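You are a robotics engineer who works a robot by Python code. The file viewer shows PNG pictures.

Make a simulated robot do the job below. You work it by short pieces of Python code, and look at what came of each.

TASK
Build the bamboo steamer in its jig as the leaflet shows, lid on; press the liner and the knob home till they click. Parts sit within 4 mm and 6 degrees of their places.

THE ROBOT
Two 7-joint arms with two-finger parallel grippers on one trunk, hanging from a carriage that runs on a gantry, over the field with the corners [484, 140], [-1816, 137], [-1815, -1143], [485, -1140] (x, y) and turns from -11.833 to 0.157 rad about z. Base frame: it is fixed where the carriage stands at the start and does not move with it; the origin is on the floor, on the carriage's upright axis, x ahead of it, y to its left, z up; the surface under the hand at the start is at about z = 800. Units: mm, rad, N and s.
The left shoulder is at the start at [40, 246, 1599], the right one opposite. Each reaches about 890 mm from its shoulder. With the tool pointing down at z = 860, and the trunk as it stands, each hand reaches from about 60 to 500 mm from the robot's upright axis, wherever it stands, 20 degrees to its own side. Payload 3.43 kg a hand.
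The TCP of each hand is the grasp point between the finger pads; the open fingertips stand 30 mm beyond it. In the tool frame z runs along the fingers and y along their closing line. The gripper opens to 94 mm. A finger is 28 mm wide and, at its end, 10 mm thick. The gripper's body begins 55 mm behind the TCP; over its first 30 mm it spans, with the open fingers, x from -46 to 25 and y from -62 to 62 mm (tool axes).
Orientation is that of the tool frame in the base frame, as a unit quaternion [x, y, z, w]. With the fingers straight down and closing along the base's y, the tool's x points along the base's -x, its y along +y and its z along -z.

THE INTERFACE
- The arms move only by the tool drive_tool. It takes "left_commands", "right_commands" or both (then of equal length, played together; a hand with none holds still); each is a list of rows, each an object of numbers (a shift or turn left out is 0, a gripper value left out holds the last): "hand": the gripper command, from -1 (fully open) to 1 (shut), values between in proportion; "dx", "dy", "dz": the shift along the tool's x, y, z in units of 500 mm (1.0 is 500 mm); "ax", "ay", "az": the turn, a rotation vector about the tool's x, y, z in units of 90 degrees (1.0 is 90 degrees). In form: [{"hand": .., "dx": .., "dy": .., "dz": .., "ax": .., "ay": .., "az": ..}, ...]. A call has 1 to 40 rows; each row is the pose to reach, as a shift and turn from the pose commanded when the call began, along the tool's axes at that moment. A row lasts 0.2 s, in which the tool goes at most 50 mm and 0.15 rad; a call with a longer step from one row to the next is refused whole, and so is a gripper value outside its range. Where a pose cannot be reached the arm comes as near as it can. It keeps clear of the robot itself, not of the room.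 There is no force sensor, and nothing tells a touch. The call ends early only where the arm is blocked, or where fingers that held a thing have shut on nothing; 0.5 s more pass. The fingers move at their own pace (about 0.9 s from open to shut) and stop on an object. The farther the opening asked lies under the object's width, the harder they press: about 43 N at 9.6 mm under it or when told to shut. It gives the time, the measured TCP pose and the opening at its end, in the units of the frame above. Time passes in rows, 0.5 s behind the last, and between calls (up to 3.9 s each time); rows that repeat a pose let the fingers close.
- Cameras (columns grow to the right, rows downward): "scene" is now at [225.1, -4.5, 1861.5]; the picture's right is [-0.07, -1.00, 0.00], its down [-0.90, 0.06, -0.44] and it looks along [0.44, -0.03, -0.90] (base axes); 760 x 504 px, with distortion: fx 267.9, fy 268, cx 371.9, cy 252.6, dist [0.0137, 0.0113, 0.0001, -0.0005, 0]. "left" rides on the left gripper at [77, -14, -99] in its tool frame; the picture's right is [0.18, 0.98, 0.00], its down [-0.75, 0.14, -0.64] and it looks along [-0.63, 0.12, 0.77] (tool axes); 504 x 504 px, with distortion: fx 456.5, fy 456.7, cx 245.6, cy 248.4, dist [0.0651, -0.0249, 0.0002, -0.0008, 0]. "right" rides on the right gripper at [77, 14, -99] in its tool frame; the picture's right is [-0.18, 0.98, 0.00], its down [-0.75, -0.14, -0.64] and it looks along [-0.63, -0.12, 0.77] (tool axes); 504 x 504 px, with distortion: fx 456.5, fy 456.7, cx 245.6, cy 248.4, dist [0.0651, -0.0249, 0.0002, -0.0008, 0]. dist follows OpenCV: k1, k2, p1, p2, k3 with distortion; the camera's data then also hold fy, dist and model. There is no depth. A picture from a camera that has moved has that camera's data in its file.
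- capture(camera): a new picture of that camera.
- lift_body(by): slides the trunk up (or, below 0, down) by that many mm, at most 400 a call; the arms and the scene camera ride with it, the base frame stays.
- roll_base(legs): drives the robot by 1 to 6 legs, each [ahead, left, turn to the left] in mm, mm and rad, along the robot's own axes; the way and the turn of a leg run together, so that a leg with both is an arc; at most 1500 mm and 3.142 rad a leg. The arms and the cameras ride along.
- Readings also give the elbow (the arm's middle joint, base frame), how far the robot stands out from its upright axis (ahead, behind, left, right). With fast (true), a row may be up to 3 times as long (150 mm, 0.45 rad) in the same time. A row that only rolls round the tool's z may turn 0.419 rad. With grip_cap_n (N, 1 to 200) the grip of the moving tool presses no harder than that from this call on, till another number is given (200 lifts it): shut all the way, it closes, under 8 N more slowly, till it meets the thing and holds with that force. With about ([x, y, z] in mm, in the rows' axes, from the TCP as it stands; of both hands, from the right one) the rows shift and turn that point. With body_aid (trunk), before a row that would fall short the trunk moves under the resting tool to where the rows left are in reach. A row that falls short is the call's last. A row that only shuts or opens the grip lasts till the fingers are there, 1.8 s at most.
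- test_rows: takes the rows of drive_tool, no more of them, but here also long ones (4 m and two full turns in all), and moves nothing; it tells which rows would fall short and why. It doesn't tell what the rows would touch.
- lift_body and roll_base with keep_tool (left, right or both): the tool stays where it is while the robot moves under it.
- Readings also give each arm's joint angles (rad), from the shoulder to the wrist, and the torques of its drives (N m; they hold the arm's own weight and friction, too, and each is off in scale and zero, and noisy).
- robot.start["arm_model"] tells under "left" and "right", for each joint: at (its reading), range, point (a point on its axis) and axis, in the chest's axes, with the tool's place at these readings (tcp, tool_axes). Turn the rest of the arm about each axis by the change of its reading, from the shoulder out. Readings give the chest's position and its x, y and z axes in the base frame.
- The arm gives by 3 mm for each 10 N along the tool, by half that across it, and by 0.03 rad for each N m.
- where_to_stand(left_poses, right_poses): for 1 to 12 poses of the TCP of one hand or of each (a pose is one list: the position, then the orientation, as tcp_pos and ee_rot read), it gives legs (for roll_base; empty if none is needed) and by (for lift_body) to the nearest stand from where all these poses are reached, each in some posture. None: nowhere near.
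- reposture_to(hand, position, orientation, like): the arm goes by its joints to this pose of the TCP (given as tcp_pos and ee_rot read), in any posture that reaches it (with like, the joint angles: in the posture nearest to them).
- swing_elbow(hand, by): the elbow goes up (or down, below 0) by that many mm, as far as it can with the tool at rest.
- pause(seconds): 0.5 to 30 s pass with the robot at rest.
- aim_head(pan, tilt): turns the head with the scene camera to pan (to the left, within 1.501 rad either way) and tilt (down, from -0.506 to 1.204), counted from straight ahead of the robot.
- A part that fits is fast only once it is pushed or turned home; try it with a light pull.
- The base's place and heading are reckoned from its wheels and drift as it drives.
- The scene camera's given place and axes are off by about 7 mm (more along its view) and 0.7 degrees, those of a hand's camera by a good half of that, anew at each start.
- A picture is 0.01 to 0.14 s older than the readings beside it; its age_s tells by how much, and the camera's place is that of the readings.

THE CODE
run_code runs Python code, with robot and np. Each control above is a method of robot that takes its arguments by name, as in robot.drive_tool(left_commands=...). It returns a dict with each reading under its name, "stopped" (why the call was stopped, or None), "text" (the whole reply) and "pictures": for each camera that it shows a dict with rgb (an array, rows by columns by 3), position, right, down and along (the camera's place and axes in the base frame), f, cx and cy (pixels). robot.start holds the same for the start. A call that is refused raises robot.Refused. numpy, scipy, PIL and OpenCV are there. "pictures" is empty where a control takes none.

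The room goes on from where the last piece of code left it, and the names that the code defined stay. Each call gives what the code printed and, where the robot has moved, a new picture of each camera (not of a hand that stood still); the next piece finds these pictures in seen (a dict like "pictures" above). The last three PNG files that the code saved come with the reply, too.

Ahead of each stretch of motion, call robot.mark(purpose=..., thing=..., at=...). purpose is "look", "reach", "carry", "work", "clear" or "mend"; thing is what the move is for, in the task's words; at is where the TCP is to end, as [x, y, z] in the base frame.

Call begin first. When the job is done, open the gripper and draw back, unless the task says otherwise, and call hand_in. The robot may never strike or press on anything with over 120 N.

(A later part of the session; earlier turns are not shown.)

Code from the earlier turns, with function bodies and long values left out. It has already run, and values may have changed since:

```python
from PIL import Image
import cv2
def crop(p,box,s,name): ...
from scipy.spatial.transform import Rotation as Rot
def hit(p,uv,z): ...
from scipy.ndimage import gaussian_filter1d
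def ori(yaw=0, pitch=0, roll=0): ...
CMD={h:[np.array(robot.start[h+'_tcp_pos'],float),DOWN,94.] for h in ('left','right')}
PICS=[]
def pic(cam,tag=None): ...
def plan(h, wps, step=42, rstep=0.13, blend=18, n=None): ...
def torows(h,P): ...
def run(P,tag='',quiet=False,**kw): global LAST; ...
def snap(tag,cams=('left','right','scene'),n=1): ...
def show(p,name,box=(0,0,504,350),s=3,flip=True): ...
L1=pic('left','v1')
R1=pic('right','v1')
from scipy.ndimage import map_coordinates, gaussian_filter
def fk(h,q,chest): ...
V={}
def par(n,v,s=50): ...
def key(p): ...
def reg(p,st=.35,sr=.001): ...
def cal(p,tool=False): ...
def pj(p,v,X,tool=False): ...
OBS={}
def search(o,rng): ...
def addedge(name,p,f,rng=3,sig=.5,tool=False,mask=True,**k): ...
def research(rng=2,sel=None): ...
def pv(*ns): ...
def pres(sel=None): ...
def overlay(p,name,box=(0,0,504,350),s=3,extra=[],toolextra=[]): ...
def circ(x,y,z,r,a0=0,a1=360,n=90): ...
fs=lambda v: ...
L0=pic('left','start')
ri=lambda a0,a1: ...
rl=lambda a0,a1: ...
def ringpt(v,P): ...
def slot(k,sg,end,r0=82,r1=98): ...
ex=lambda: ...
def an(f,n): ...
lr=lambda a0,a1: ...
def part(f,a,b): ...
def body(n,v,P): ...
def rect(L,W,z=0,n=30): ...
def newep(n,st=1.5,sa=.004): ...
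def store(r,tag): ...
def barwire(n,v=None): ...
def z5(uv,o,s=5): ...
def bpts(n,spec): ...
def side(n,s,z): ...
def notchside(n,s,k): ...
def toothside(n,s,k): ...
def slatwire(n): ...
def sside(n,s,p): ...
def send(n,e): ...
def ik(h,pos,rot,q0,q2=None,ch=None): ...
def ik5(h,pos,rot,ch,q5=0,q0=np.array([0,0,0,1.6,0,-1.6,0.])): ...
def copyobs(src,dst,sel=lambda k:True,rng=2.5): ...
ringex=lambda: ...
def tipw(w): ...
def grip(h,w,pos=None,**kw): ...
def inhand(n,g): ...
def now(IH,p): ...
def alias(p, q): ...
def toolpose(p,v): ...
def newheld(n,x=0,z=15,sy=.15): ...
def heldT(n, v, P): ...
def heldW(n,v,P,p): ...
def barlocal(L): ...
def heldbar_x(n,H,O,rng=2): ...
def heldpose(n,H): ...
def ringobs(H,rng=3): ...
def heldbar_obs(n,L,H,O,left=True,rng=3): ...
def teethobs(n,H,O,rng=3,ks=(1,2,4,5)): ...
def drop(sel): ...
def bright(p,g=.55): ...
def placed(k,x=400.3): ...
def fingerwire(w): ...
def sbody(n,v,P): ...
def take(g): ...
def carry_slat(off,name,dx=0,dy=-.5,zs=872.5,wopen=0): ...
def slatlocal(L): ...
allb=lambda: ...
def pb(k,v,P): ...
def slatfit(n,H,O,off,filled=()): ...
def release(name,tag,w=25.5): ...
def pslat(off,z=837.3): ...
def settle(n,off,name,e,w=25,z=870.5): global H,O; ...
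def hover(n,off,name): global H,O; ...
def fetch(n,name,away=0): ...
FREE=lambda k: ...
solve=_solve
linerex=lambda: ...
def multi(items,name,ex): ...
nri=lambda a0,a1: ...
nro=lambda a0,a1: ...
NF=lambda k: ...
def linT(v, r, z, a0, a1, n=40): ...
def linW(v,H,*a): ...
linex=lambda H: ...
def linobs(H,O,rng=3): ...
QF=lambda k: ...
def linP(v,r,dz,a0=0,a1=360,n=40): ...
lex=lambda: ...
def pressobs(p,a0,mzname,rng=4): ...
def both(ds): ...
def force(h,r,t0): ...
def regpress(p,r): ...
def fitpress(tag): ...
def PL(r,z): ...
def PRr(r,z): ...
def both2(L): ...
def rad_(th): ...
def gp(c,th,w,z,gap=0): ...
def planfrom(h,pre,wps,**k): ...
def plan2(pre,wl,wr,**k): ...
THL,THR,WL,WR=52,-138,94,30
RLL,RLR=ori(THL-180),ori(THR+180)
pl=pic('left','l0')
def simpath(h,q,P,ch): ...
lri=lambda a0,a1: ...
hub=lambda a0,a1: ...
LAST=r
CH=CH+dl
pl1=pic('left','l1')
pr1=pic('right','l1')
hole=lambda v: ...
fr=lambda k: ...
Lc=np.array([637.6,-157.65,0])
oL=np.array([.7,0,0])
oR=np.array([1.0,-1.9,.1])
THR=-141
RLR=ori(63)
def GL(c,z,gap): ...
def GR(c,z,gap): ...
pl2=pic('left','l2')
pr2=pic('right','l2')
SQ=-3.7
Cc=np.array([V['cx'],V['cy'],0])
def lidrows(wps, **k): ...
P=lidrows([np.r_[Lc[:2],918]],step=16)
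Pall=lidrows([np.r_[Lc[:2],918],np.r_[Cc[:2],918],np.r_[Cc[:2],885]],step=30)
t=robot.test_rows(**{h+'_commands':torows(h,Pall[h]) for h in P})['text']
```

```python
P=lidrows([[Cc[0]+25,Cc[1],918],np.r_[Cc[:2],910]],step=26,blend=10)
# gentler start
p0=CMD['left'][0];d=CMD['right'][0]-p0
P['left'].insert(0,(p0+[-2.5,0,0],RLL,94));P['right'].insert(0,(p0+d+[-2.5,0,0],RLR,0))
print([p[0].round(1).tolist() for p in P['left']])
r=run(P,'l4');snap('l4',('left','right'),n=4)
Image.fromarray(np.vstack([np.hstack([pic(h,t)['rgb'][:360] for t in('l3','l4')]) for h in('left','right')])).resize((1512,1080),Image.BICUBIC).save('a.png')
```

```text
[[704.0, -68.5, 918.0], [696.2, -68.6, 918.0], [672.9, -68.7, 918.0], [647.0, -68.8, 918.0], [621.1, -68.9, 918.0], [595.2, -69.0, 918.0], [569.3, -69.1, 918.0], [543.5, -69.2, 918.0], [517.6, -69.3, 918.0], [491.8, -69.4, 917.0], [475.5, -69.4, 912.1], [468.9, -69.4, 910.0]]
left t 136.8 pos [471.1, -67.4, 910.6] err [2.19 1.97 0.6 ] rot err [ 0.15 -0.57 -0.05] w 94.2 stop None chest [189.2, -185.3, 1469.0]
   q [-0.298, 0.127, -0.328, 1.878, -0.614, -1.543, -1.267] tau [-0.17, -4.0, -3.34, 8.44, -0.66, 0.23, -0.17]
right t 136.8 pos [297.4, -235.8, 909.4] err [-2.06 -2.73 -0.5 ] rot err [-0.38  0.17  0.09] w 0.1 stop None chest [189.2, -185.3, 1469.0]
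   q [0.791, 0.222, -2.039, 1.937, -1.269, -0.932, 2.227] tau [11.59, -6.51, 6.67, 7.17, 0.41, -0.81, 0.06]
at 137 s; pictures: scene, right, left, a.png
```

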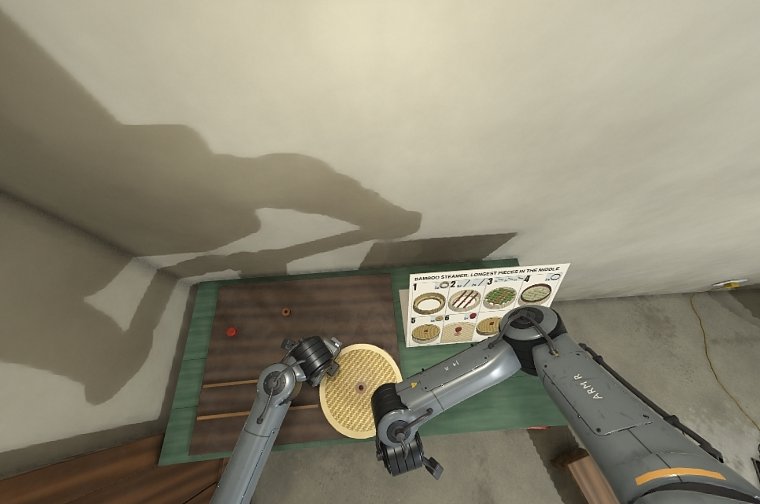

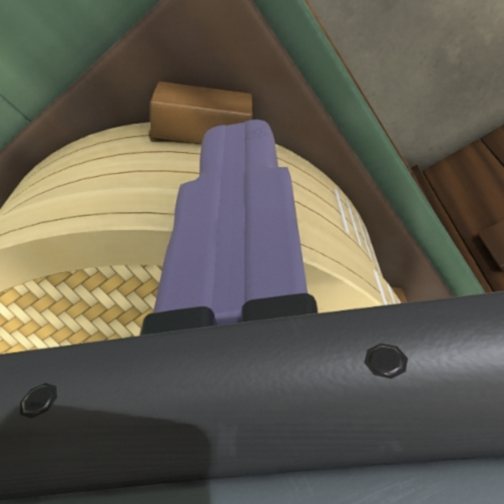

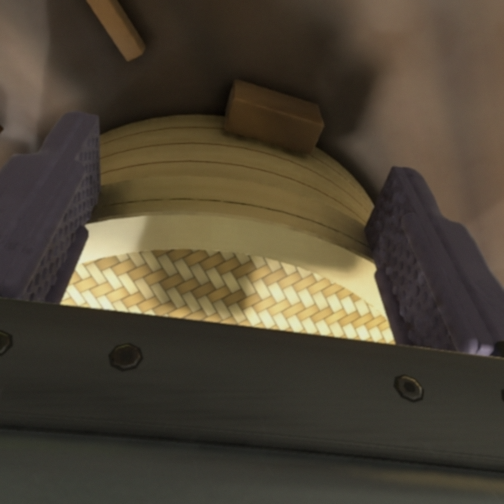

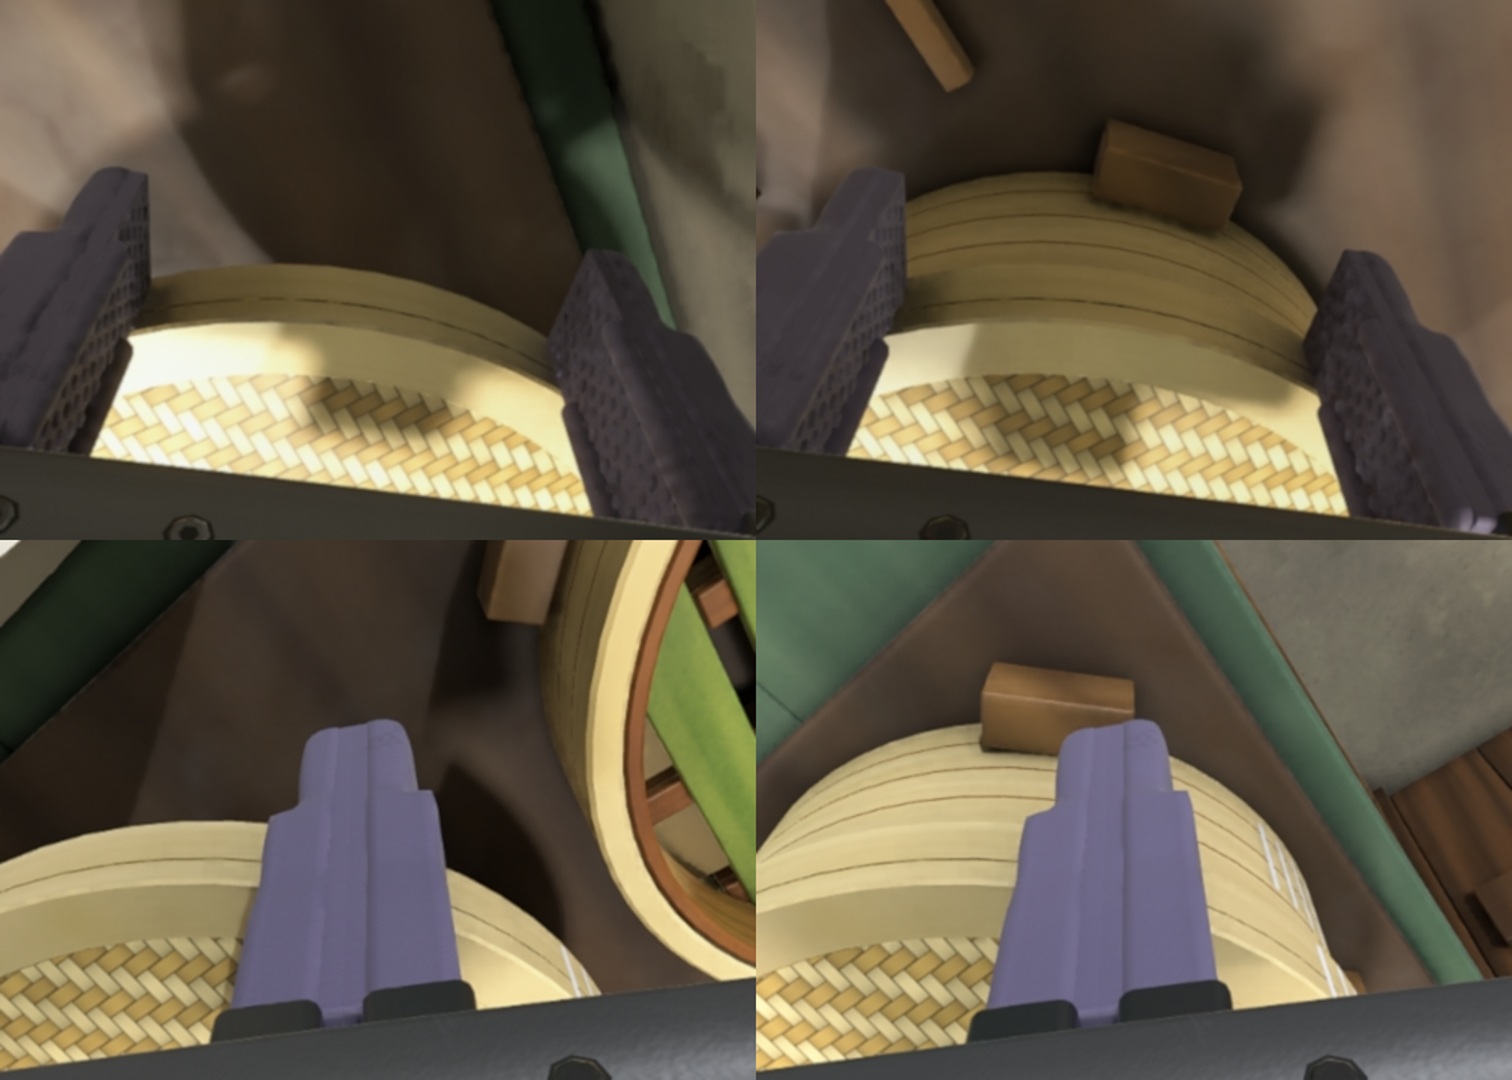

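```python
pl4=pic('left','l4');pr4=pic('right','l4')
def regfk(p,st=.5,sr=.0015):
    reg(p,1,.01);h=p['cam'];P,R,_,_=fk(h,p['q'],CH);d=P-p['cmd'][0];a=(Rot.from_matrix(R)*p['cmd'][1].inv()).as_rotvec();return d,a
for p in (pl1,pr1,pl2,pr2,pl4,pr4):
    d,a=regfk(p);print(key(p),d,np.degrees(a))
def setpose(p,d,a,st=(1,1,.5),sr=.002):
    for i in range(3):par(key(p)+str(i),d[i],st[i]);par(key(p)+str(i+3),a[i],sr)
for p in (pl2,pl4):setpose(p,rad_(42)*2.8,np.radians(.45)*np.array([np.sin(np.radians(42)),-np.cos(np.radians(42)),0]))
for p in (pr2,pr4):setpose(p,-rad_(42)*2.8,-np.radians(.45)*np.array([np.sin(np.radians(42)),-np.cos(np.radians(42)),0]))
if '_search0' not in globals():_search0=search
def search(o,rng):
    if not o.get('line'):return _search0(o,rng)
    p=o['p'];U=pj(p,V,o['f'](V),o['tool']);T=np.gradient(U,axis=0);T/=np.linalg.norm(T,axis=1,keepdims=True);N=np.c_[-T[:,1],T[:,0]]
    s=np.arange(-rng-3,rng+3.01,.25);img=p['rgb'].astype(float).mean(2);prof=0
    for tt in (-2,-1,0,1,2):
        C=U[:,None]+N[:,None]*s[None,:,None]+T[:,None]*tt;prof=prof+map_coordinates(img,[C[...,1],C[...,0]],order=1,mode='nearest')/5
    g=(gaussian_filter1d(prof,3.5,axis=1,order=2,mode='nearest')*16)[:,12:-12];s=s[12:-12];j=g.argmax(1);ar=np.arange(len(j))
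    ok=(j>0)&(j<len(s)-1)&(g[ar,j]>1.5)&(U>3).all(1)&(U<500).all(1)
    Ui=np.clip(U.round().astype(int),0,503);c=p['rgb'][Ui[:,1],Ui[:,0]].astype(int);ok&=c[:,0]-c[:,2]>25
    o['uv']=U+N*s[j][:,None];o['N']=N;o['ok']=ok
par('ux',400,3);par('uy',-158.5,3);par('uz',875,.7);par('ug',13,3);par('ut',21,1.5);par('ui',21,1.5);par('uri',97,2)
for i,z in enumerate((825,840,855)):par('zg%d'%i,z,2)
gr=lambda i,a0,a1:(lambda v:circ(v['cx'],v['cy'],v['zg%d'%i],108,a0,a1))
ug=lambda a0,a1:(lambda v:circ(v['ux'],v['uy'],v['uz']+v['ug'],113.5,a0,a1))
ui=lambda a0,a1:(lambda v:circ(v['ux'],v['uy'],v['uz']+v['ui'],v['uri'],a0,a1))
for p,n,a in ((pl4,'a.png',(0,100)),(pr4,'b.png',(170,280))):
    overlay(p,n,extra=[gr(i,*a)(V) for i in range(3)]+[ug(*a)(V),ui(*a)(V)])
```

```text
left_l1_ [-0.32  1.18 -0.35] [-0.17 -0.15 -0.17]
right_l1_ [ 0.5  -1.01 -0.34] [-0.12 -0.02  0.1 ]
left_l2_ [ 1.33  3.31 -0.88] [ 0.14 -0.31  0.  ]
right_l2_ [-1.42 -2.51 -0.43] [-0.25  0.18  0.21]
left_l4_ [ 2.51  3.3  -0.19] [ 0.08 -0.47  0.15]
right_l4_ [-0.56 -3.26 -1.42] [-0.42  0.11  0.24]
at 137 s; pictures: a.png, b.png
```

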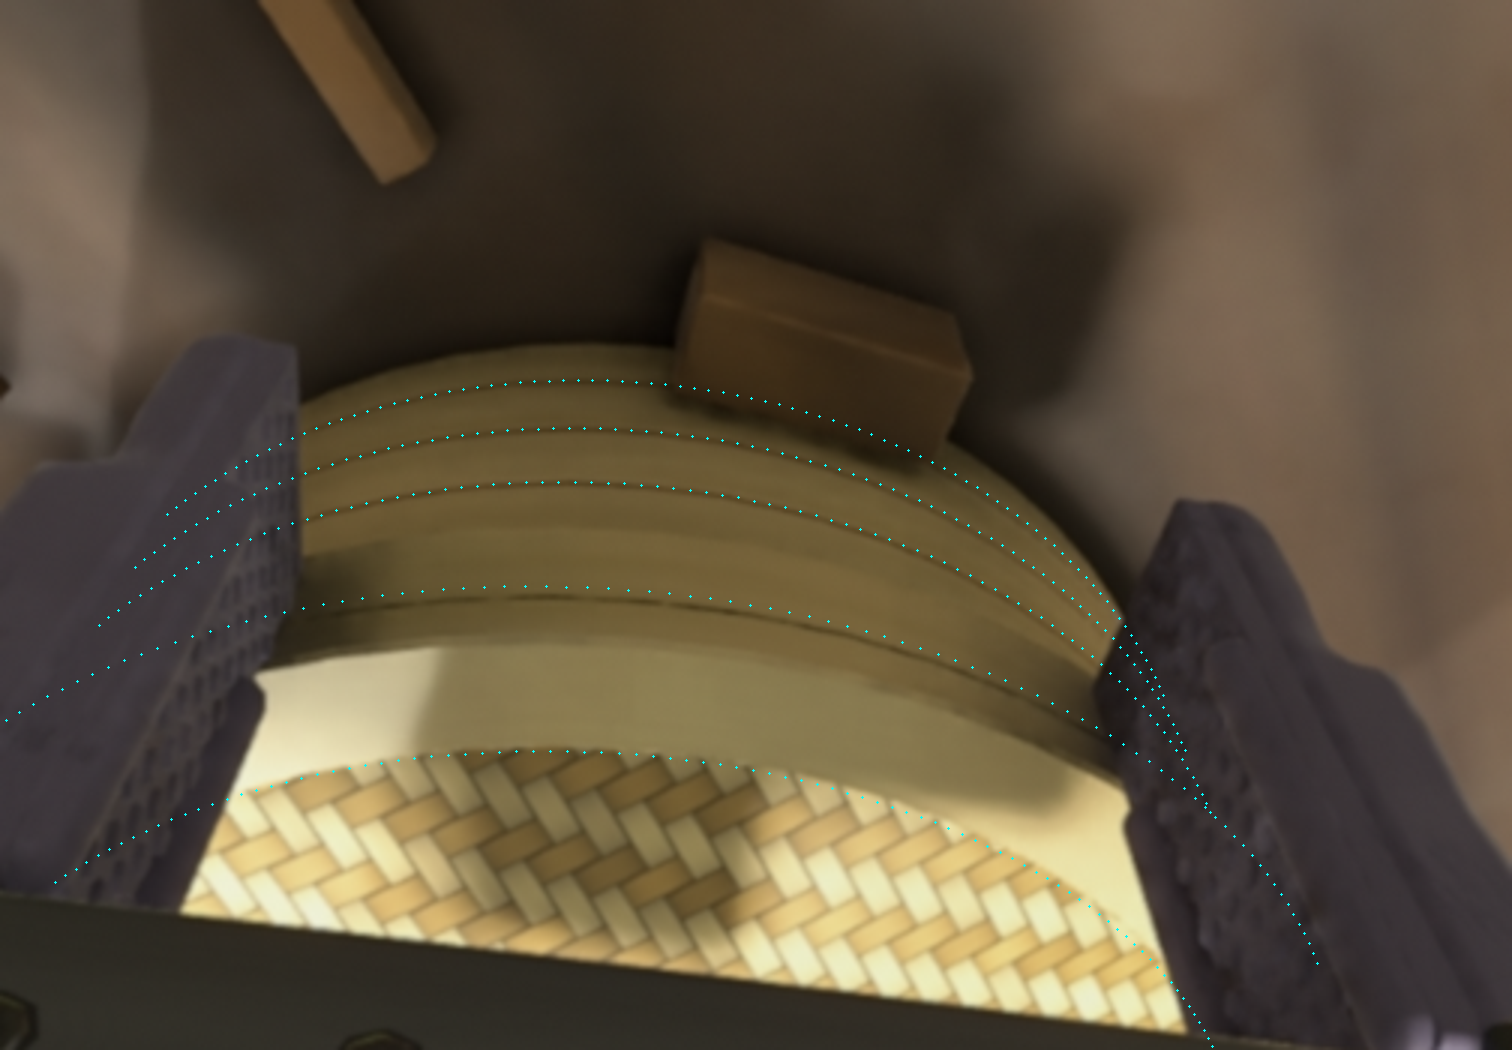

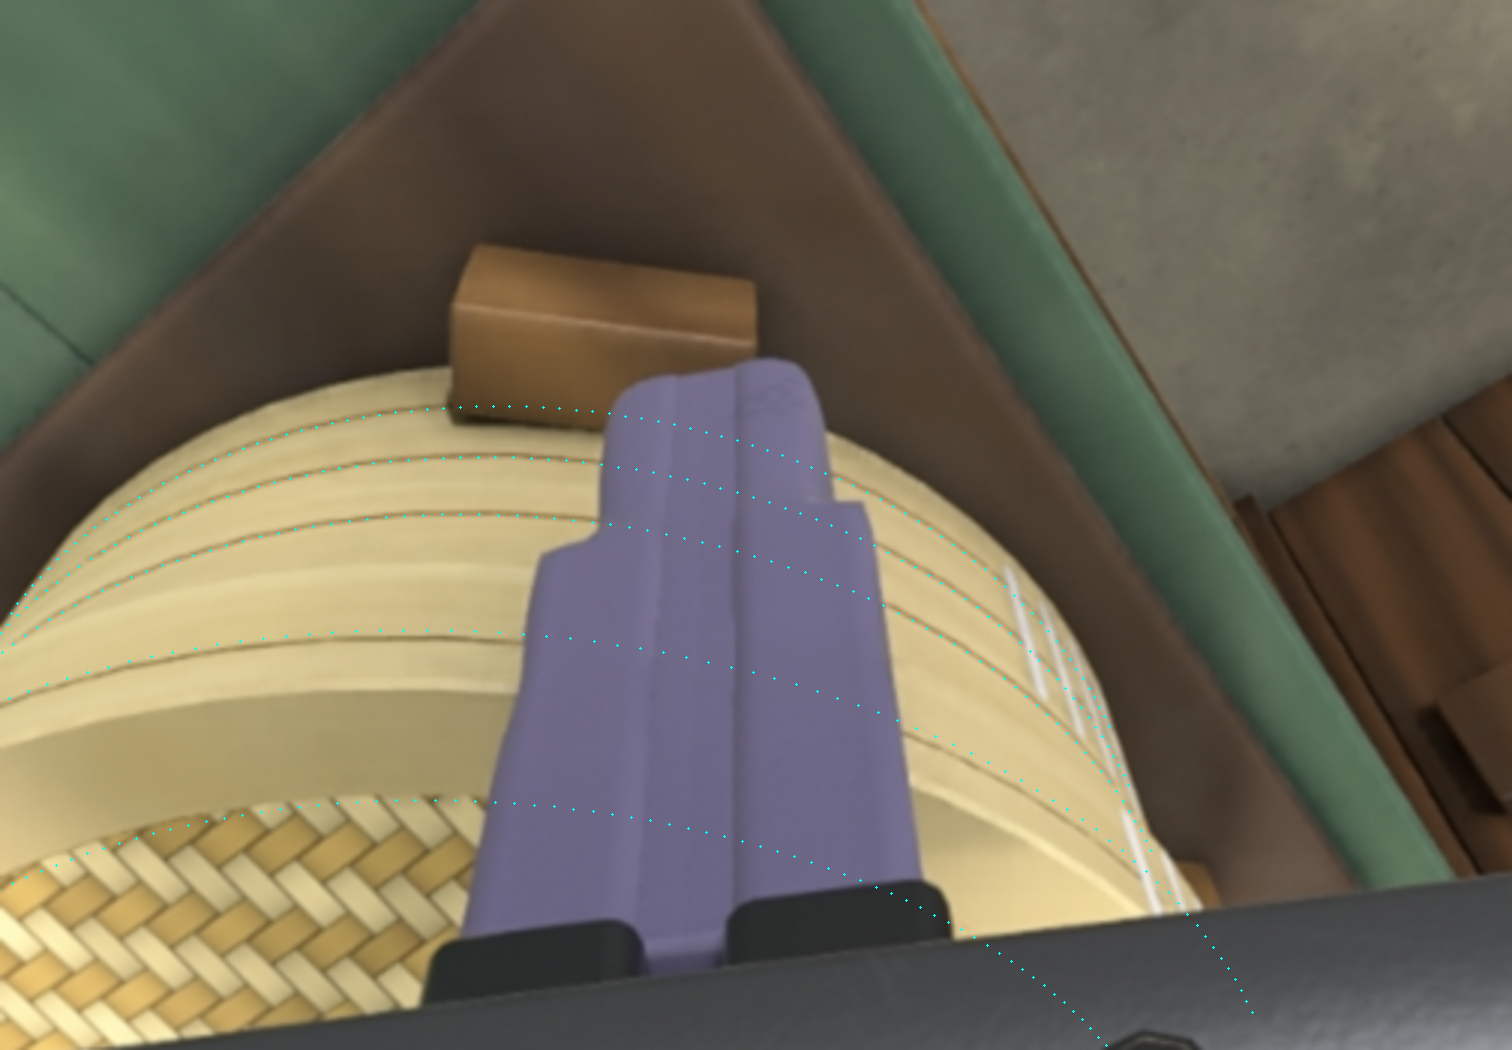

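```python
OBS.clear()
par('ur',113.3,.4)
ug=lambda a0,a1:(lambda v:circ(v['ux'],v['uy'],v['uz']+v['ug'],v['ur'],a0,a1))
def lidobs(pL,pR,grs=(0,1,2)):
    for i in grs:
        addedge('g%d'%i,pL,gr(i,*((58,86) if i==0 else (15,84))),rng=2,line=True)
        addedge('g%d'%i,pR,gr(i,238,275),rng=2,line=True);addedge('gb%d'%i,pR,gr(i,192,206),rng=2,line=True)
    addedge('ug',pL,ug(28,73),rng=5,line=True);addedge('ug',pR,ug(224,252),rng=5,line=True);addedge('ugb',pR,ug(189,201),rng=5,line=True)
lidobs(pl4,pr4)
fr=lambda k:k in('ux','uy','ug','ur','zg0','zg1','zg2') or k.startswith(('left_l4_','right_l4_'))
for i in range(3):solve(fr);research(2)
solve(fr);pv('ux','uy','cx','cy','ug','ur','zg0','zg1','zg2');pv(*['left_l4_%d'%i for i in range(6)]);pv(*['right_l4_%d'%i for i in range(6)]);pres()
```

```text
ux=400.76±0.14  uy=-158.94±0.14  cx=399.97±0.00  cy=-158.51±0.00  ug=14.18±0.61  ur=113.30±0.29  zg0=824.63±0.65  zg1=839.68±0.61  zg2=854.73±0.56
left_l4_0=2.75±0.28  left_l4_1=2.01±0.35  left_l4_2=0.07±0.45  left_l4_3=0.31±0.11  left_l4_4=-0.35±0.11  left_l4_5=0.01±0.11
right_l4_0=-1.83±0.29  right_l4_1=-1.88±0.28  right_l4_2=-0.05±0.44  right_l4_3=-0.30±0.10  right_l4_4=0.31±0.10  right_l4_5=-0.00±0.11
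left_l4_g0 n88 0.00/0.00; right_l4_g0 n77 0.00/0.00; right_l4_gb0 n90 0.00/0.00; left_l4_g1 n88 -0.00/0.01; right_l4_g1 n80 0.00/0.00; right_l4_gb1 n73 -0.00/0.00; left_l4_g2 n81 -0.01/0.01; right_l4_g2 n73 -0.00/0.00; right_l4_gb2 n75 -0.00/0.00; left_l4_ug n86 0.00/0.00; right_l4_ug n82 0.02/0.03; right_l4_ugb n90 -0.00/0.01
at 137 s; pictures: none, as the robot has not moved
```

```python
Ct=Cc+[-.8,.4,0];d=CMD['right'][0]-CMD['left'][0]
Pl=[(GL(Ct,z,SQ),RLL,94) for z in (908,904.5,900,895.5,892,890,889)]
P={'left':Pl,'right':[(p+d,RLR,0) for p,_,_ in Pl]}
r=run(P,'l5');snap('l5',('left','right'),n=4)
Image.fromarray(np.vstack([np.hstack([pic(h,t)['rgb'][:360] for t in('l4','l5')]) for h in('left','right')])).resize((1512,1080),Image.BICUBIC).save('a.png')
```

```text
left t 138.7 pos [471.4, -66.0, 890.3] err [3.29 2.97 1.3 ] rot err [ 0.1  -0.46  0.05] w 94.2 stop None chest [189.2, -185.3, 1469.1]
   q [-0.274, 0.171, -0.372, 1.819, -0.593, -1.48, -1.236] tau [0.37, -2.56, -2.96, 6.93, -0.67, 0.41, -0.09]
right t 138.7 pos [297.4, -234.7, 890.8] err [-1.26 -2.03  1.9 ] rot err [-0.28  0.23  0.18] w 0.1 stop None chest [189.2, -185.3, 1469.1]
   q [0.773, 0.229, -2.061, 1.885, -1.169, -0.939, 2.128] tau [11.3, -4.85, 5.65, 6.12, 0.61, -0.96, 0.08]
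at 139 s; pictures: scene, right, left, a.png
```

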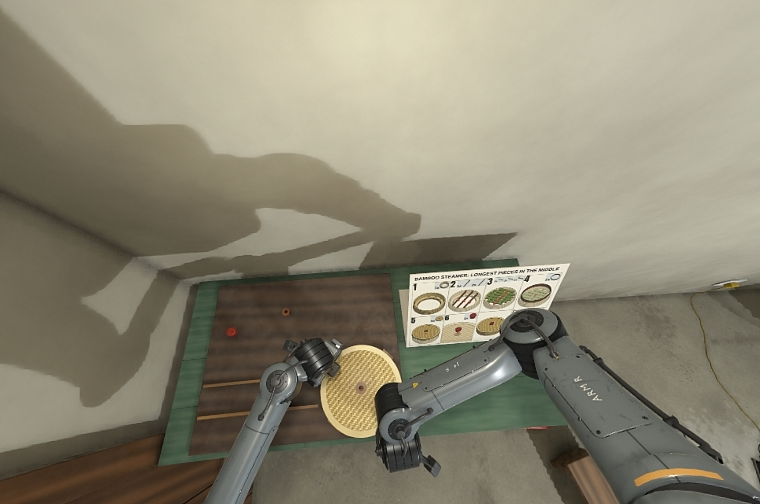

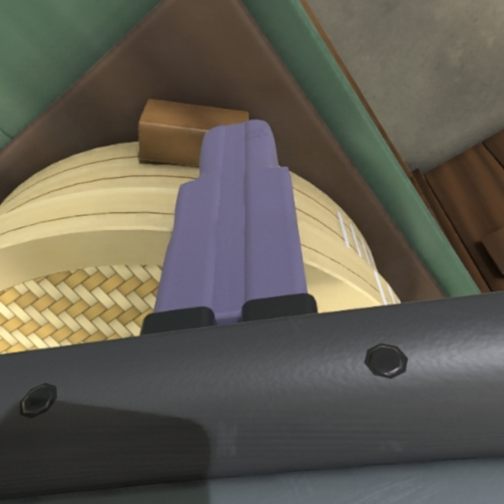

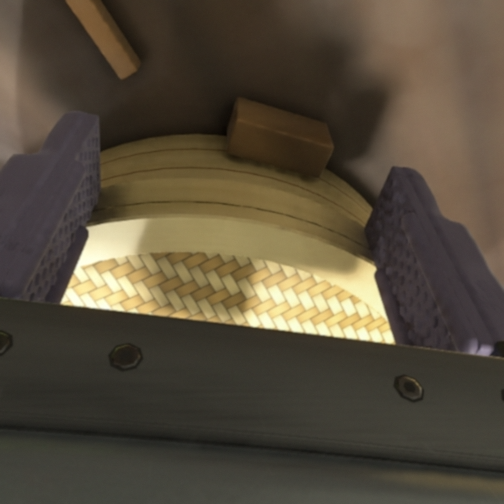

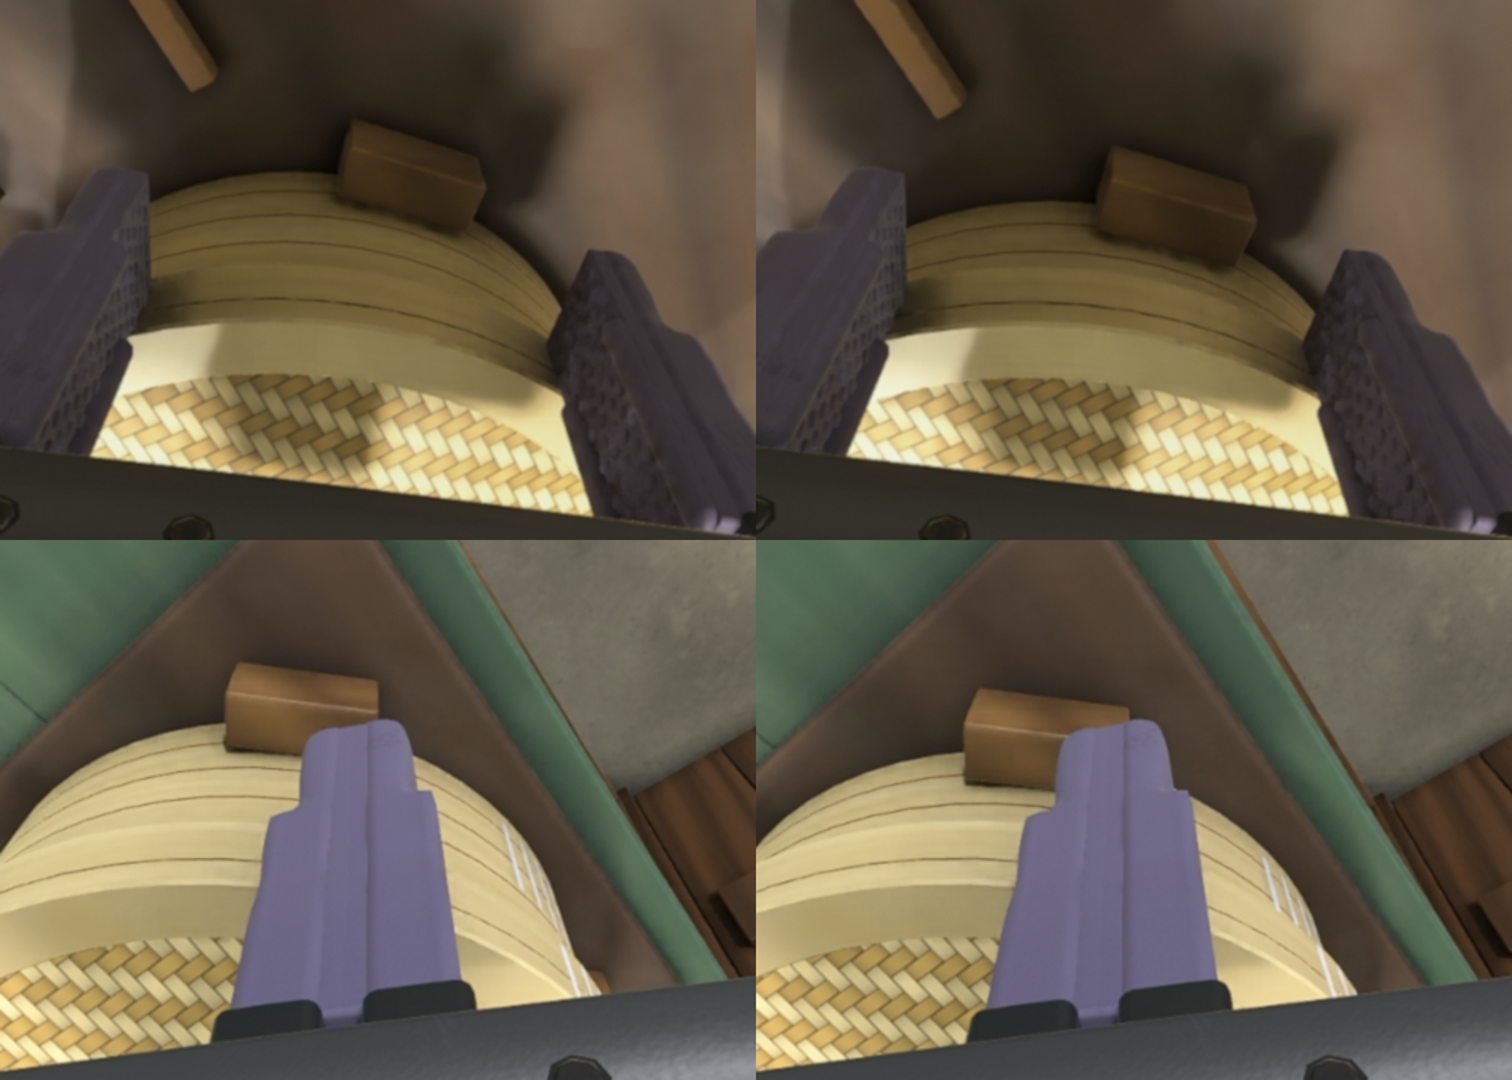

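```python
pl5=pic('left','l5');pr5=pic('right','l5')
for p,q in ((pl5,pl4),(pr5,pr4)):setpose(p,[V[key(q)+'0'],V[key(q)+'1'],1.2],[V[key(q)+str(i)] for i in(3,4,5)],st=(1,1,.8))
OBS.clear();par('uz',855.8,3);par('ux',400,3);par('uy',-158.5,3)
lidobs(pl5,pr5,(0,1))
fr=lambda k:k in('ux','uy','uz') or k.startswith(('left_l5_','right_l5_'))
for i in range(3):solve(fr);research(2)
solve(fr);pv('ux','uy','uz');pv(*['left_l5_%d'%i for i in range(6)]);pv(*['right_l5_%d'%i for i in range(6)]);pres()
K0=np.array([590,241,0.]);RK=ori(-90);ROB=ori(80,26);POB=np.array([380,-345,975.])
pre={'left':[(GL(Ct,z,g),RLL,94) for z,g in((890,-1),(890.5,3),(896,8))],'right':[(GR(Ct,z,g),RLR,0) for z,g in((890,-1),(890.5,3),(896,8))]}
P=plan2(pre,[(GL(Ct,925,25),RLL,94),(K0+[0,0,905],RK,60)],[(GR(Ct,935,20),RLR,0),(POB,ROB,94)],blend=20)
for a,b in zip(P['left'],P['right']):print(a[0],round(a[2]),b[0],round(b[2]))
t=robot.test_rows(**{h+'_commands':torows(h,P[h]) for h in P})['text'];print(t)
for h in P:
    Q=simpath(h,LAST[h+'_joint angles'],P[h],CH);print(Q[[5,9,-1]],fk(h,Q[-1],CH)[2][3:6])
q=dict(pr5);q['cmd']=[POB,ROB,94];q['tag']='zz';print(pj(q,V,[[400,-158.5,893],[400,-158.5,930]]))
```

```text
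ux=399.71±0.13  uy=-158.41±0.14  uz=856.40±0.15
left_l5_0=2.40±0.30  left_l5_1=2.33±0.35  left_l5_2=1.26±0.65  left_l5_3=0.31±0.11  left_l5_4=-0.36±0.11  left_l5_5=-0.00±0.11
right_l5_0=-1.94±0.28  right_l5_1=-1.26±0.28  right_l5_2=1.76±0.50  right_l5_3=-0.31±0.11  right_l5_4=0.31±0.11  right_l5_5=0.01±0.11
left_l5_g0 n82 -0.00/0.00; right_l5_g0 n77 -0.00/0.00; right_l5_gb0 n67 0.01/0.01; left_l5_g1 n78 0.00/0.00; right_l5_g1 n66 -0.00/0.00; right_l5_gb1 n67 0.01/0.01; left_l5_ug n84 -0.00/0.00; right_l5_ug n82 -0.02/0.02; right_l5_ugb n90 0.00/0.00
[469.77 -66.85 890.  ] 94 [ 296.56 -234.37  889.9 ] 0
[472.24 -63.69 890.5 ] 94 [ 293.45 -236.88  890.4 ] 0
[475.32 -59.75 896.  ] 94 [ 289.56 -240.03  895.9 ] 0
[480.45 -53.1  910.04] 94 [ 287.24 -241.92  905.64] 0
[493.61 -24.76 923.46] 91 [ 282.97 -246.95  927.53] 1
[507.54  13.63 920.83] 87 [ 293.88 -260.9   940.36] 13
[521.46  52.01 918.15] 82 [ 308.42 -275.1   946.23] 27
[535.38  90.4  915.48] 78 [ 322.96 -289.3   952.07] 40
[549.3  128.79 912.81] 73 [ 337.5  -303.5   957.92] 54
[563.23 167.18 910.14] 69 [ 352.04 -317.7   963.76] 68
[577.15 205.57 907.47] 64 [ 366.58 -331.89  969.61] 81
[586.25 230.66 905.72] 61 [ 376.09 -341.18  973.43] 90
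[590. 241. 905.] 60 [ 380. -345.  975.] 94
every row is in reach
[[-0.3  -0.02  0.01  1.89 -0.66 -1.59 -1.46]
 [-0.09 -0.05  0.44  1.68 -0.6  -1.58 -1.58]
 [ 0.04  0.04  0.55  1.5  -0.55 -1.55 -1.58]] [[ 271.99   90.95 1132.17]
 [ 511.8   240.3  1096.46]
 [ 589.92  240.99 1095.  ]]
[[ 0.84  0.33 -2.07  2.12 -1.24 -1.    2.21]
 [ 1.11  0.81 -2.36  2.29 -0.25 -0.81  1.07]
 [ 1.19  1.   -2.41  2.28 -0.13 -0.56  0.79]] [[ 407.09 -705.74 1373.06]
 [ 384.64 -486.48 1192.76]
 [ 365.54 -427.02 1145.77]]
[[299.62 236.72]
 [306.76 286.32]]
at 139 s; pictures: scene
```

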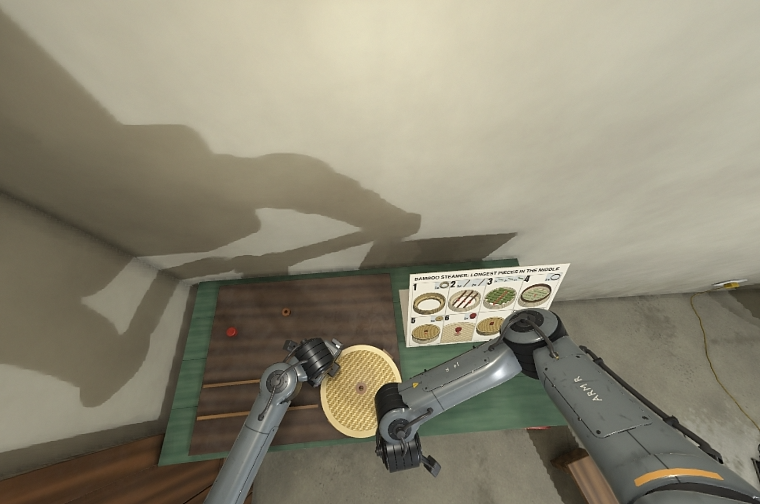

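```python
for pos,yaw,pit in (([380,-345,975],80,26),([440,-335,965],100,20),([470,-325,955],110,22),([410,-340,960],90,20),([410,-335,950],90,22),([330,-330,960],63,18),([410,-340,985],90,10)):
    Rr=ori(yaw,pit);Pr=planfrom('right',pre['right'],[(GR(Ct,925,25),RLR,0),(pos,Rr,94)],step=15,blend=20)
    Q=simpath('right',LAST['right_joint angles'],Pr,CH);q['cmd']=[np.array(pos,float),Rr,94]
    print(pos,yaw,pit,Q[-1],'maxq4',Q[:,3].max().round(2),'trav',abs(np.diff(Q,axis=0)).sum().round(1),pj(q,V,[[400,-158.5,893],[400,-158.5,915]]).round().tolist(),fk('right',Q[-1],CH)[2][3].round())
```

```text
[380, -345, 975] 80 26 [ 1.23  0.98 -2.47  2.28 -0.1  -0.55  0.8 ] maxq4 2.29 trav 5.5 [[300.0, 237.0], [304.0, 266.0]] [ 416. -701. 1377.]
[440, -335, 965] 100 20 [ 1.23  0.85 -2.18  2.12 -0.58 -0.38  0.79] maxq4 2.18 trav 4.7 [[299.0, 277.0], [303.0, 307.0]] [ 453. -669. 1371.]
[470, -325, 955] 110 22 [ 1.25  0.77 -2.16  1.98 -0.61 -0.22  0.65] maxq4 2.13 trav 4.9 [[299.0, 280.0], [303.0, 311.0]] [ 473. -648. 1370.]
[410, -340, 960] 90 20 [ 1.2   0.89 -2.27  2.18 -0.43 -0.52  0.87] maxq4 2.21 trav 4.7 [[302.0, 284.0], [306.0, 314.0]] [ 440. -678. 1366.]
[410, -335, 950] 90 22 [ 1.2   0.86 -2.32  2.15 -0.34 -0.48  0.84] maxq4 2.19 trav 4.9 [[302.0, 284.0], [306.0, 316.0]] [ 445. -673. 1363.]
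[330, -330, 960] 63 18 [ 1.12  0.76 -2.57  2.31  0.08 -0.95  1.1 ] maxq4 2.31 trav 5.0 [[313.0, 294.0], [317.0, 325.0]] [ 451. -651. 1333.]
[410, -340, 985] 90 10 [ 1.16  0.81 -2.07  2.25 -0.86 -0.65  1.2 ] maxq4 2.25 trav 3.7 [[305.0, 303.0], [309.0, 331.0]] [ 457. -657. 1354.]
at 139 s; pictures: none, as the robot has not moved
```

```python
ROB=ori(100,22);POB=np.array([440,-335,965.])
P=plan2(pre,[(GL(Ct,925,25),RLL,94),(K0+[0,0,903],RK,60)],[(GR(Ct,925,25),RLR,0),(POB,ROB,94)],blend=20)
P['right']=[(p,r,0 if i<5 else 94) for i,(p,r,w) in enumerate(P['right'])]
P['left']=[(p,r,94 if i<5 else 60) for i,(p,r,w) in enumerate(P['left'])]
t=robot.test_rows(**{h+'_commands':torows(h,P[h]) for h in P})['text'];print(t);assert 'every row' in t
robot.mark(purpose='clear',thing='lid',at=[float(x) for x in P['left'][2][0]])
run({h:P[h][:3] for h in P},'l6',quiet=True)
robot.mark(purpose='reach',thing='knob',at=[590,241,858])
r=run({h:P[h][3:] for h in P},'k0');snap('k0',('left','right'),n=5)
pk0=pic('left','k0');rk0=pic('right','k0')
print(pj(pk0,V,[[590,241,810],[590,241,843]]),pj(rk0,V,[[400,-158.5,893]]))
u=pj(pk0,V,[[590,241,830]])[0].astype(int);crop(pk0,(u[0]-60,u[1]-60,u[0]+60,u[1]+60),9,'a.png');print(u-60)
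```

```text
every row is in reach
left t 142.1 pos [591.2, 241.3, 900.6] err [ 1.2  0.3 -2.4] rot err [-0.4  -0.24 -0.24] w 59.8 stop None chest [189.2, -185.3, 1469.0]
   q [0.051, 0.044, 0.567, 1.477, -0.585, -1.536, -1.557] tau [8.37, 6.67, -0.94, 9.12, 0.17, 0.08, 0.01]
right t 142.1 pos [438.7, -337.4, 965.2] err [-1.3 -2.4  0.2] rot err [ 0.1  -0.08 -0.18] w 93.7 stop None chest [189.2, -185.3, 1469.0]
   q [1.182, 0.897, -2.126, 2.108, -0.572, -0.353, 0.731] tau [11.64, 0.4, 4.44, 6.27, 0.21, 0.44, 0.1]
[[241.16 103.69]
 [240.74 138.45]] [[297.14 267.03]]
[180  63]
at 142 s; pictures: scene, right, left, a.png
```

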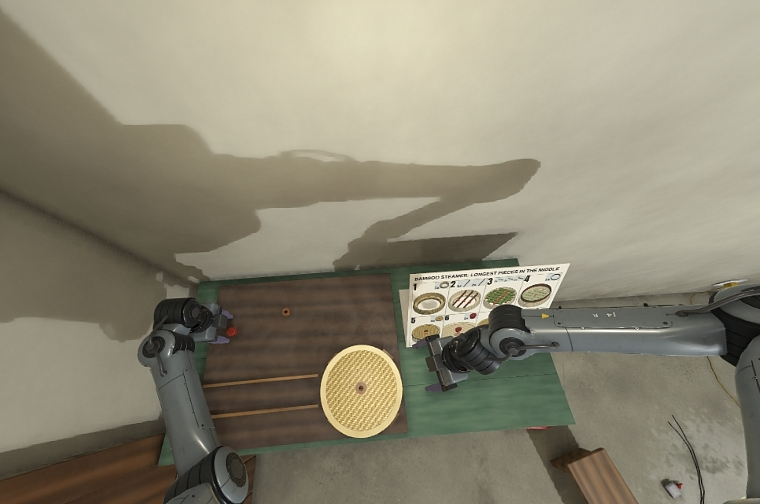

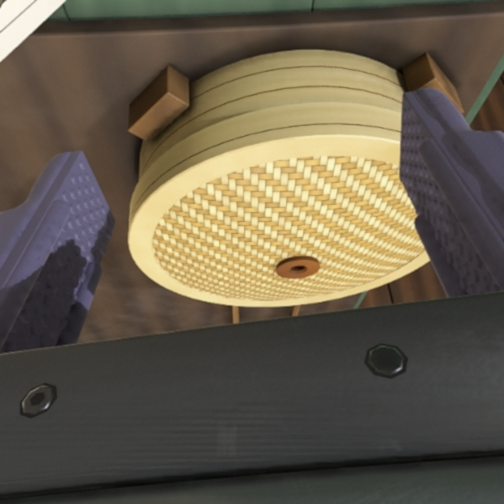

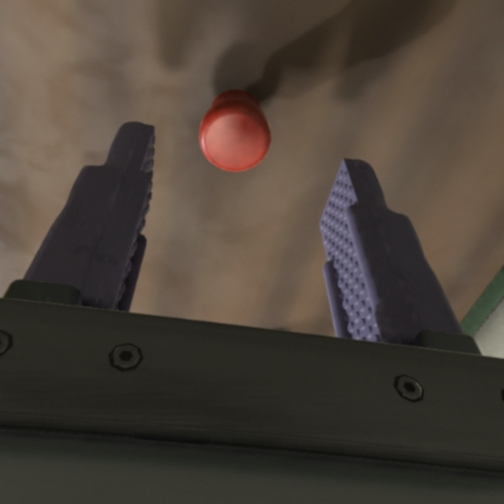

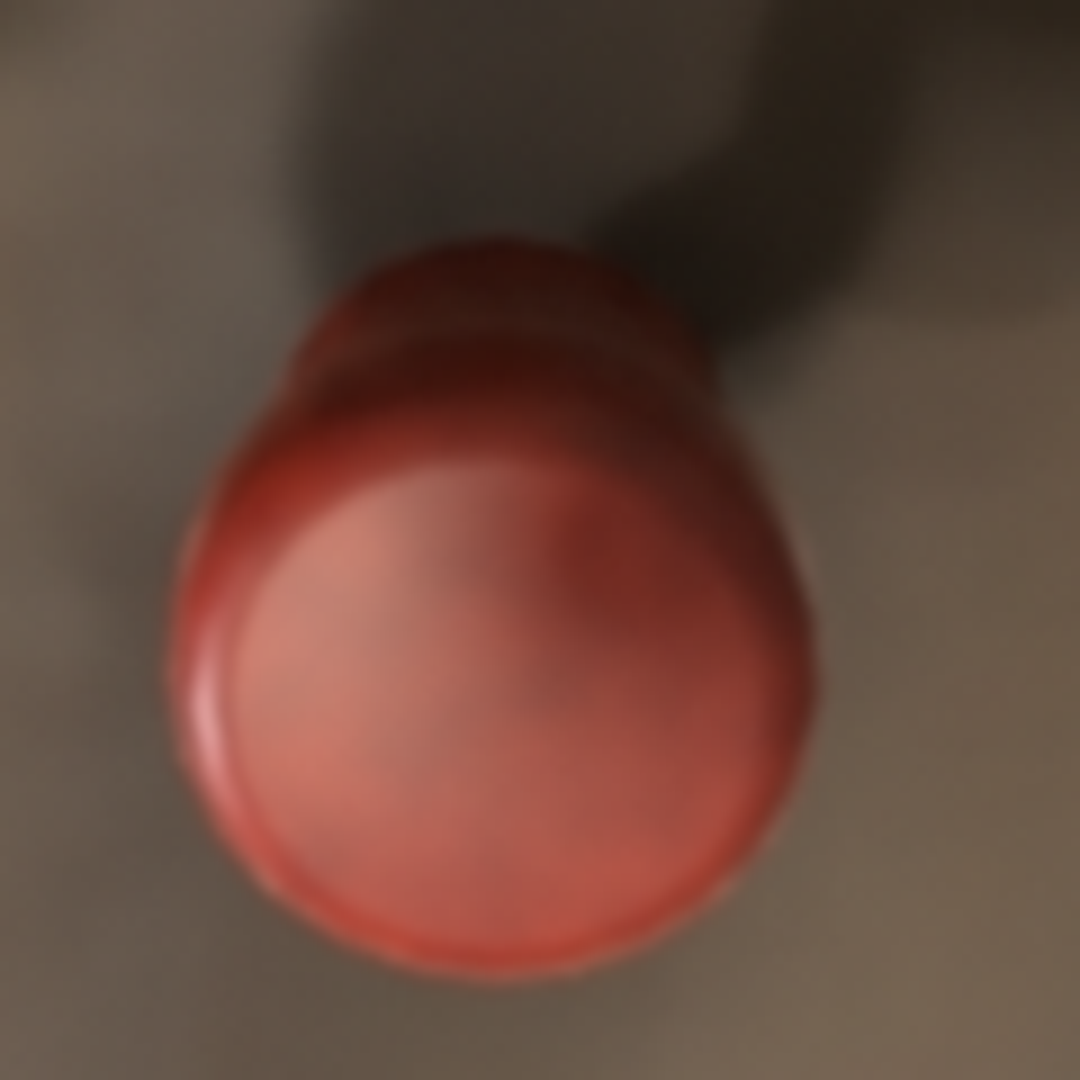

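```python
H=np.array([588,242,830.]);tiles=[];KV=[]
for q in PICS:
    if q['cam']=='scene': continue
    c=cal(q);d=H-c['position']
    if d@np.array(c['along'])<=0: continue
    u=pj(q,V,[H])[0]
    if 5<u[0]<499 and 5<u[1]<345:
        el=np.degrees(np.arcsin(-d[2]/np.linalg.norm(d)));hw=int(30*456/np.linalg.norm(d))
        im=Image.fromarray(q['rgb']).crop((int(u[0])-hw,int(u[1])-hw,int(u[0])+hw,int(u[1])+hw)).resize((350,350),Image.BICUBIC).rotate(180)
        a=np.array(im)
        if ((a[...,0]>1.8*a[...,1].astype(float))&(a[...,0]>70)).sum()<300:continue
        print(q['cam'],q['tag'],np.round(u),round(np.linalg.norm(d)),round(el));KV.append(q)
        cv2.putText(a,q['cam'][0]+q['tag'],(5,15),0,.5,(255,255,0),1);tiles.append(a)
while len(tiles)%4: tiles.append(np.zeros((350,350,3),'uint8'))
Image.fromarray(np.vstack([np.hstack(tiles[i:i+4]) for i in range(0,len(tiles),4)])).save('a.png')
```

```text
left start [128.  67.] 429 67
left v1 [199. 295.] 482 44
right g1 [147. 322.] 734 17
right h1 [147. 322.] 734 17
right h1b [147. 322.] 734 17
right h1c [147. 322.] 734 17
right h1d [147. 322.] 734 17
right g2 [147. 323.] 734 17
right h2 [147. 322.] 734 17
right h2d [147. 322.] 734 17
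right g3 [147. 323.] 734 17
left g3d [ 28. 286.] 237 40
right h3 [147. 322.] 734 17
right h3d [147. 322.] 734 17
right g4 [147. 322.] 734 17
right h4 [147. 322.] 734 17
right h4d [147. 322.] 734 17
right r4 [147. 322.] 734 17
right hs1 [147. 322.] 734 17
right rs1 [147. 322.] 734 17
right hs4 [147. 322.] 734 17
right rs4 [147. 322.] 734 17
right gs2 [147. 322.] 734 17
right hs2 [147. 322.] 734 17
right rs2 [147. 322.] 734 17
right gn [147. 322.] 734 17
right hn [147. 322.] 734 17
right hn2 [147. 322.] 734 17
right rn [147. 322.] 734 17
left k0 [236. 121.] 193 65
at 142 s; pictures: none, as the robot has not moved
```

```python
side=dict(pic('right','h4'));side['rgb']=np.mean([q['rgb'] for q in KV if q['cam']=='right'],0).astype('uint8')
KS=[L0,L1,side,pic('left','g3d'),pk0]
par('kx',588,5);par('ky',242,5);par('kz',842,4);par('kr',14,1);par('kn',10.5,1);par('kb',820,3);par('kh',11,3)
def kviews(name,ov=True):
    tiles=[]
    for q in KS:
        u=pj(q,V,[H])[0];hw=int(28*456/np.linalg.norm(H-cal(q)['position']));b=np.array([int(u[0])-hw,int(u[1])-hw]);s=500/(2*hw)
        a=np.array(Image.fromarray(q['rgb']).crop((*b,*(b+2*hw))).resize((500,500),Image.BICUBIC));a=(255*(a/255.)**.7).astype('uint8')
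        if ov:
            for z,rr,col in ((V['kz'],V['kr']-2.5,(0,255,255)),(V['kz']-3,V['kr'],(255,255,0)),(V['kz']-V['kh'],V['kr'],(0,255,0)),(V['kb'],V['kn'],(0,0,255)),(810,4.5,(255,255,255))):
                for w in pj(q,V,circ(V['kx'],V['ky'],z,rr,0,360))[::2]:cv2.circle(a,tuple(((w-b+.5)*s).astype(int).tolist()),1,col,-1)
        tiles.append(a[::-1,::-1])
    tiles.append(tiles[0]*0)
    Image.fromarray(np.vstack([np.hstack(tiles[i:i+3]) for i in (0,3)])).save(name)
kviews('a.png',False);kviews('b.png')
```

```text
at 142 s; pictures: a.png, b.png
```

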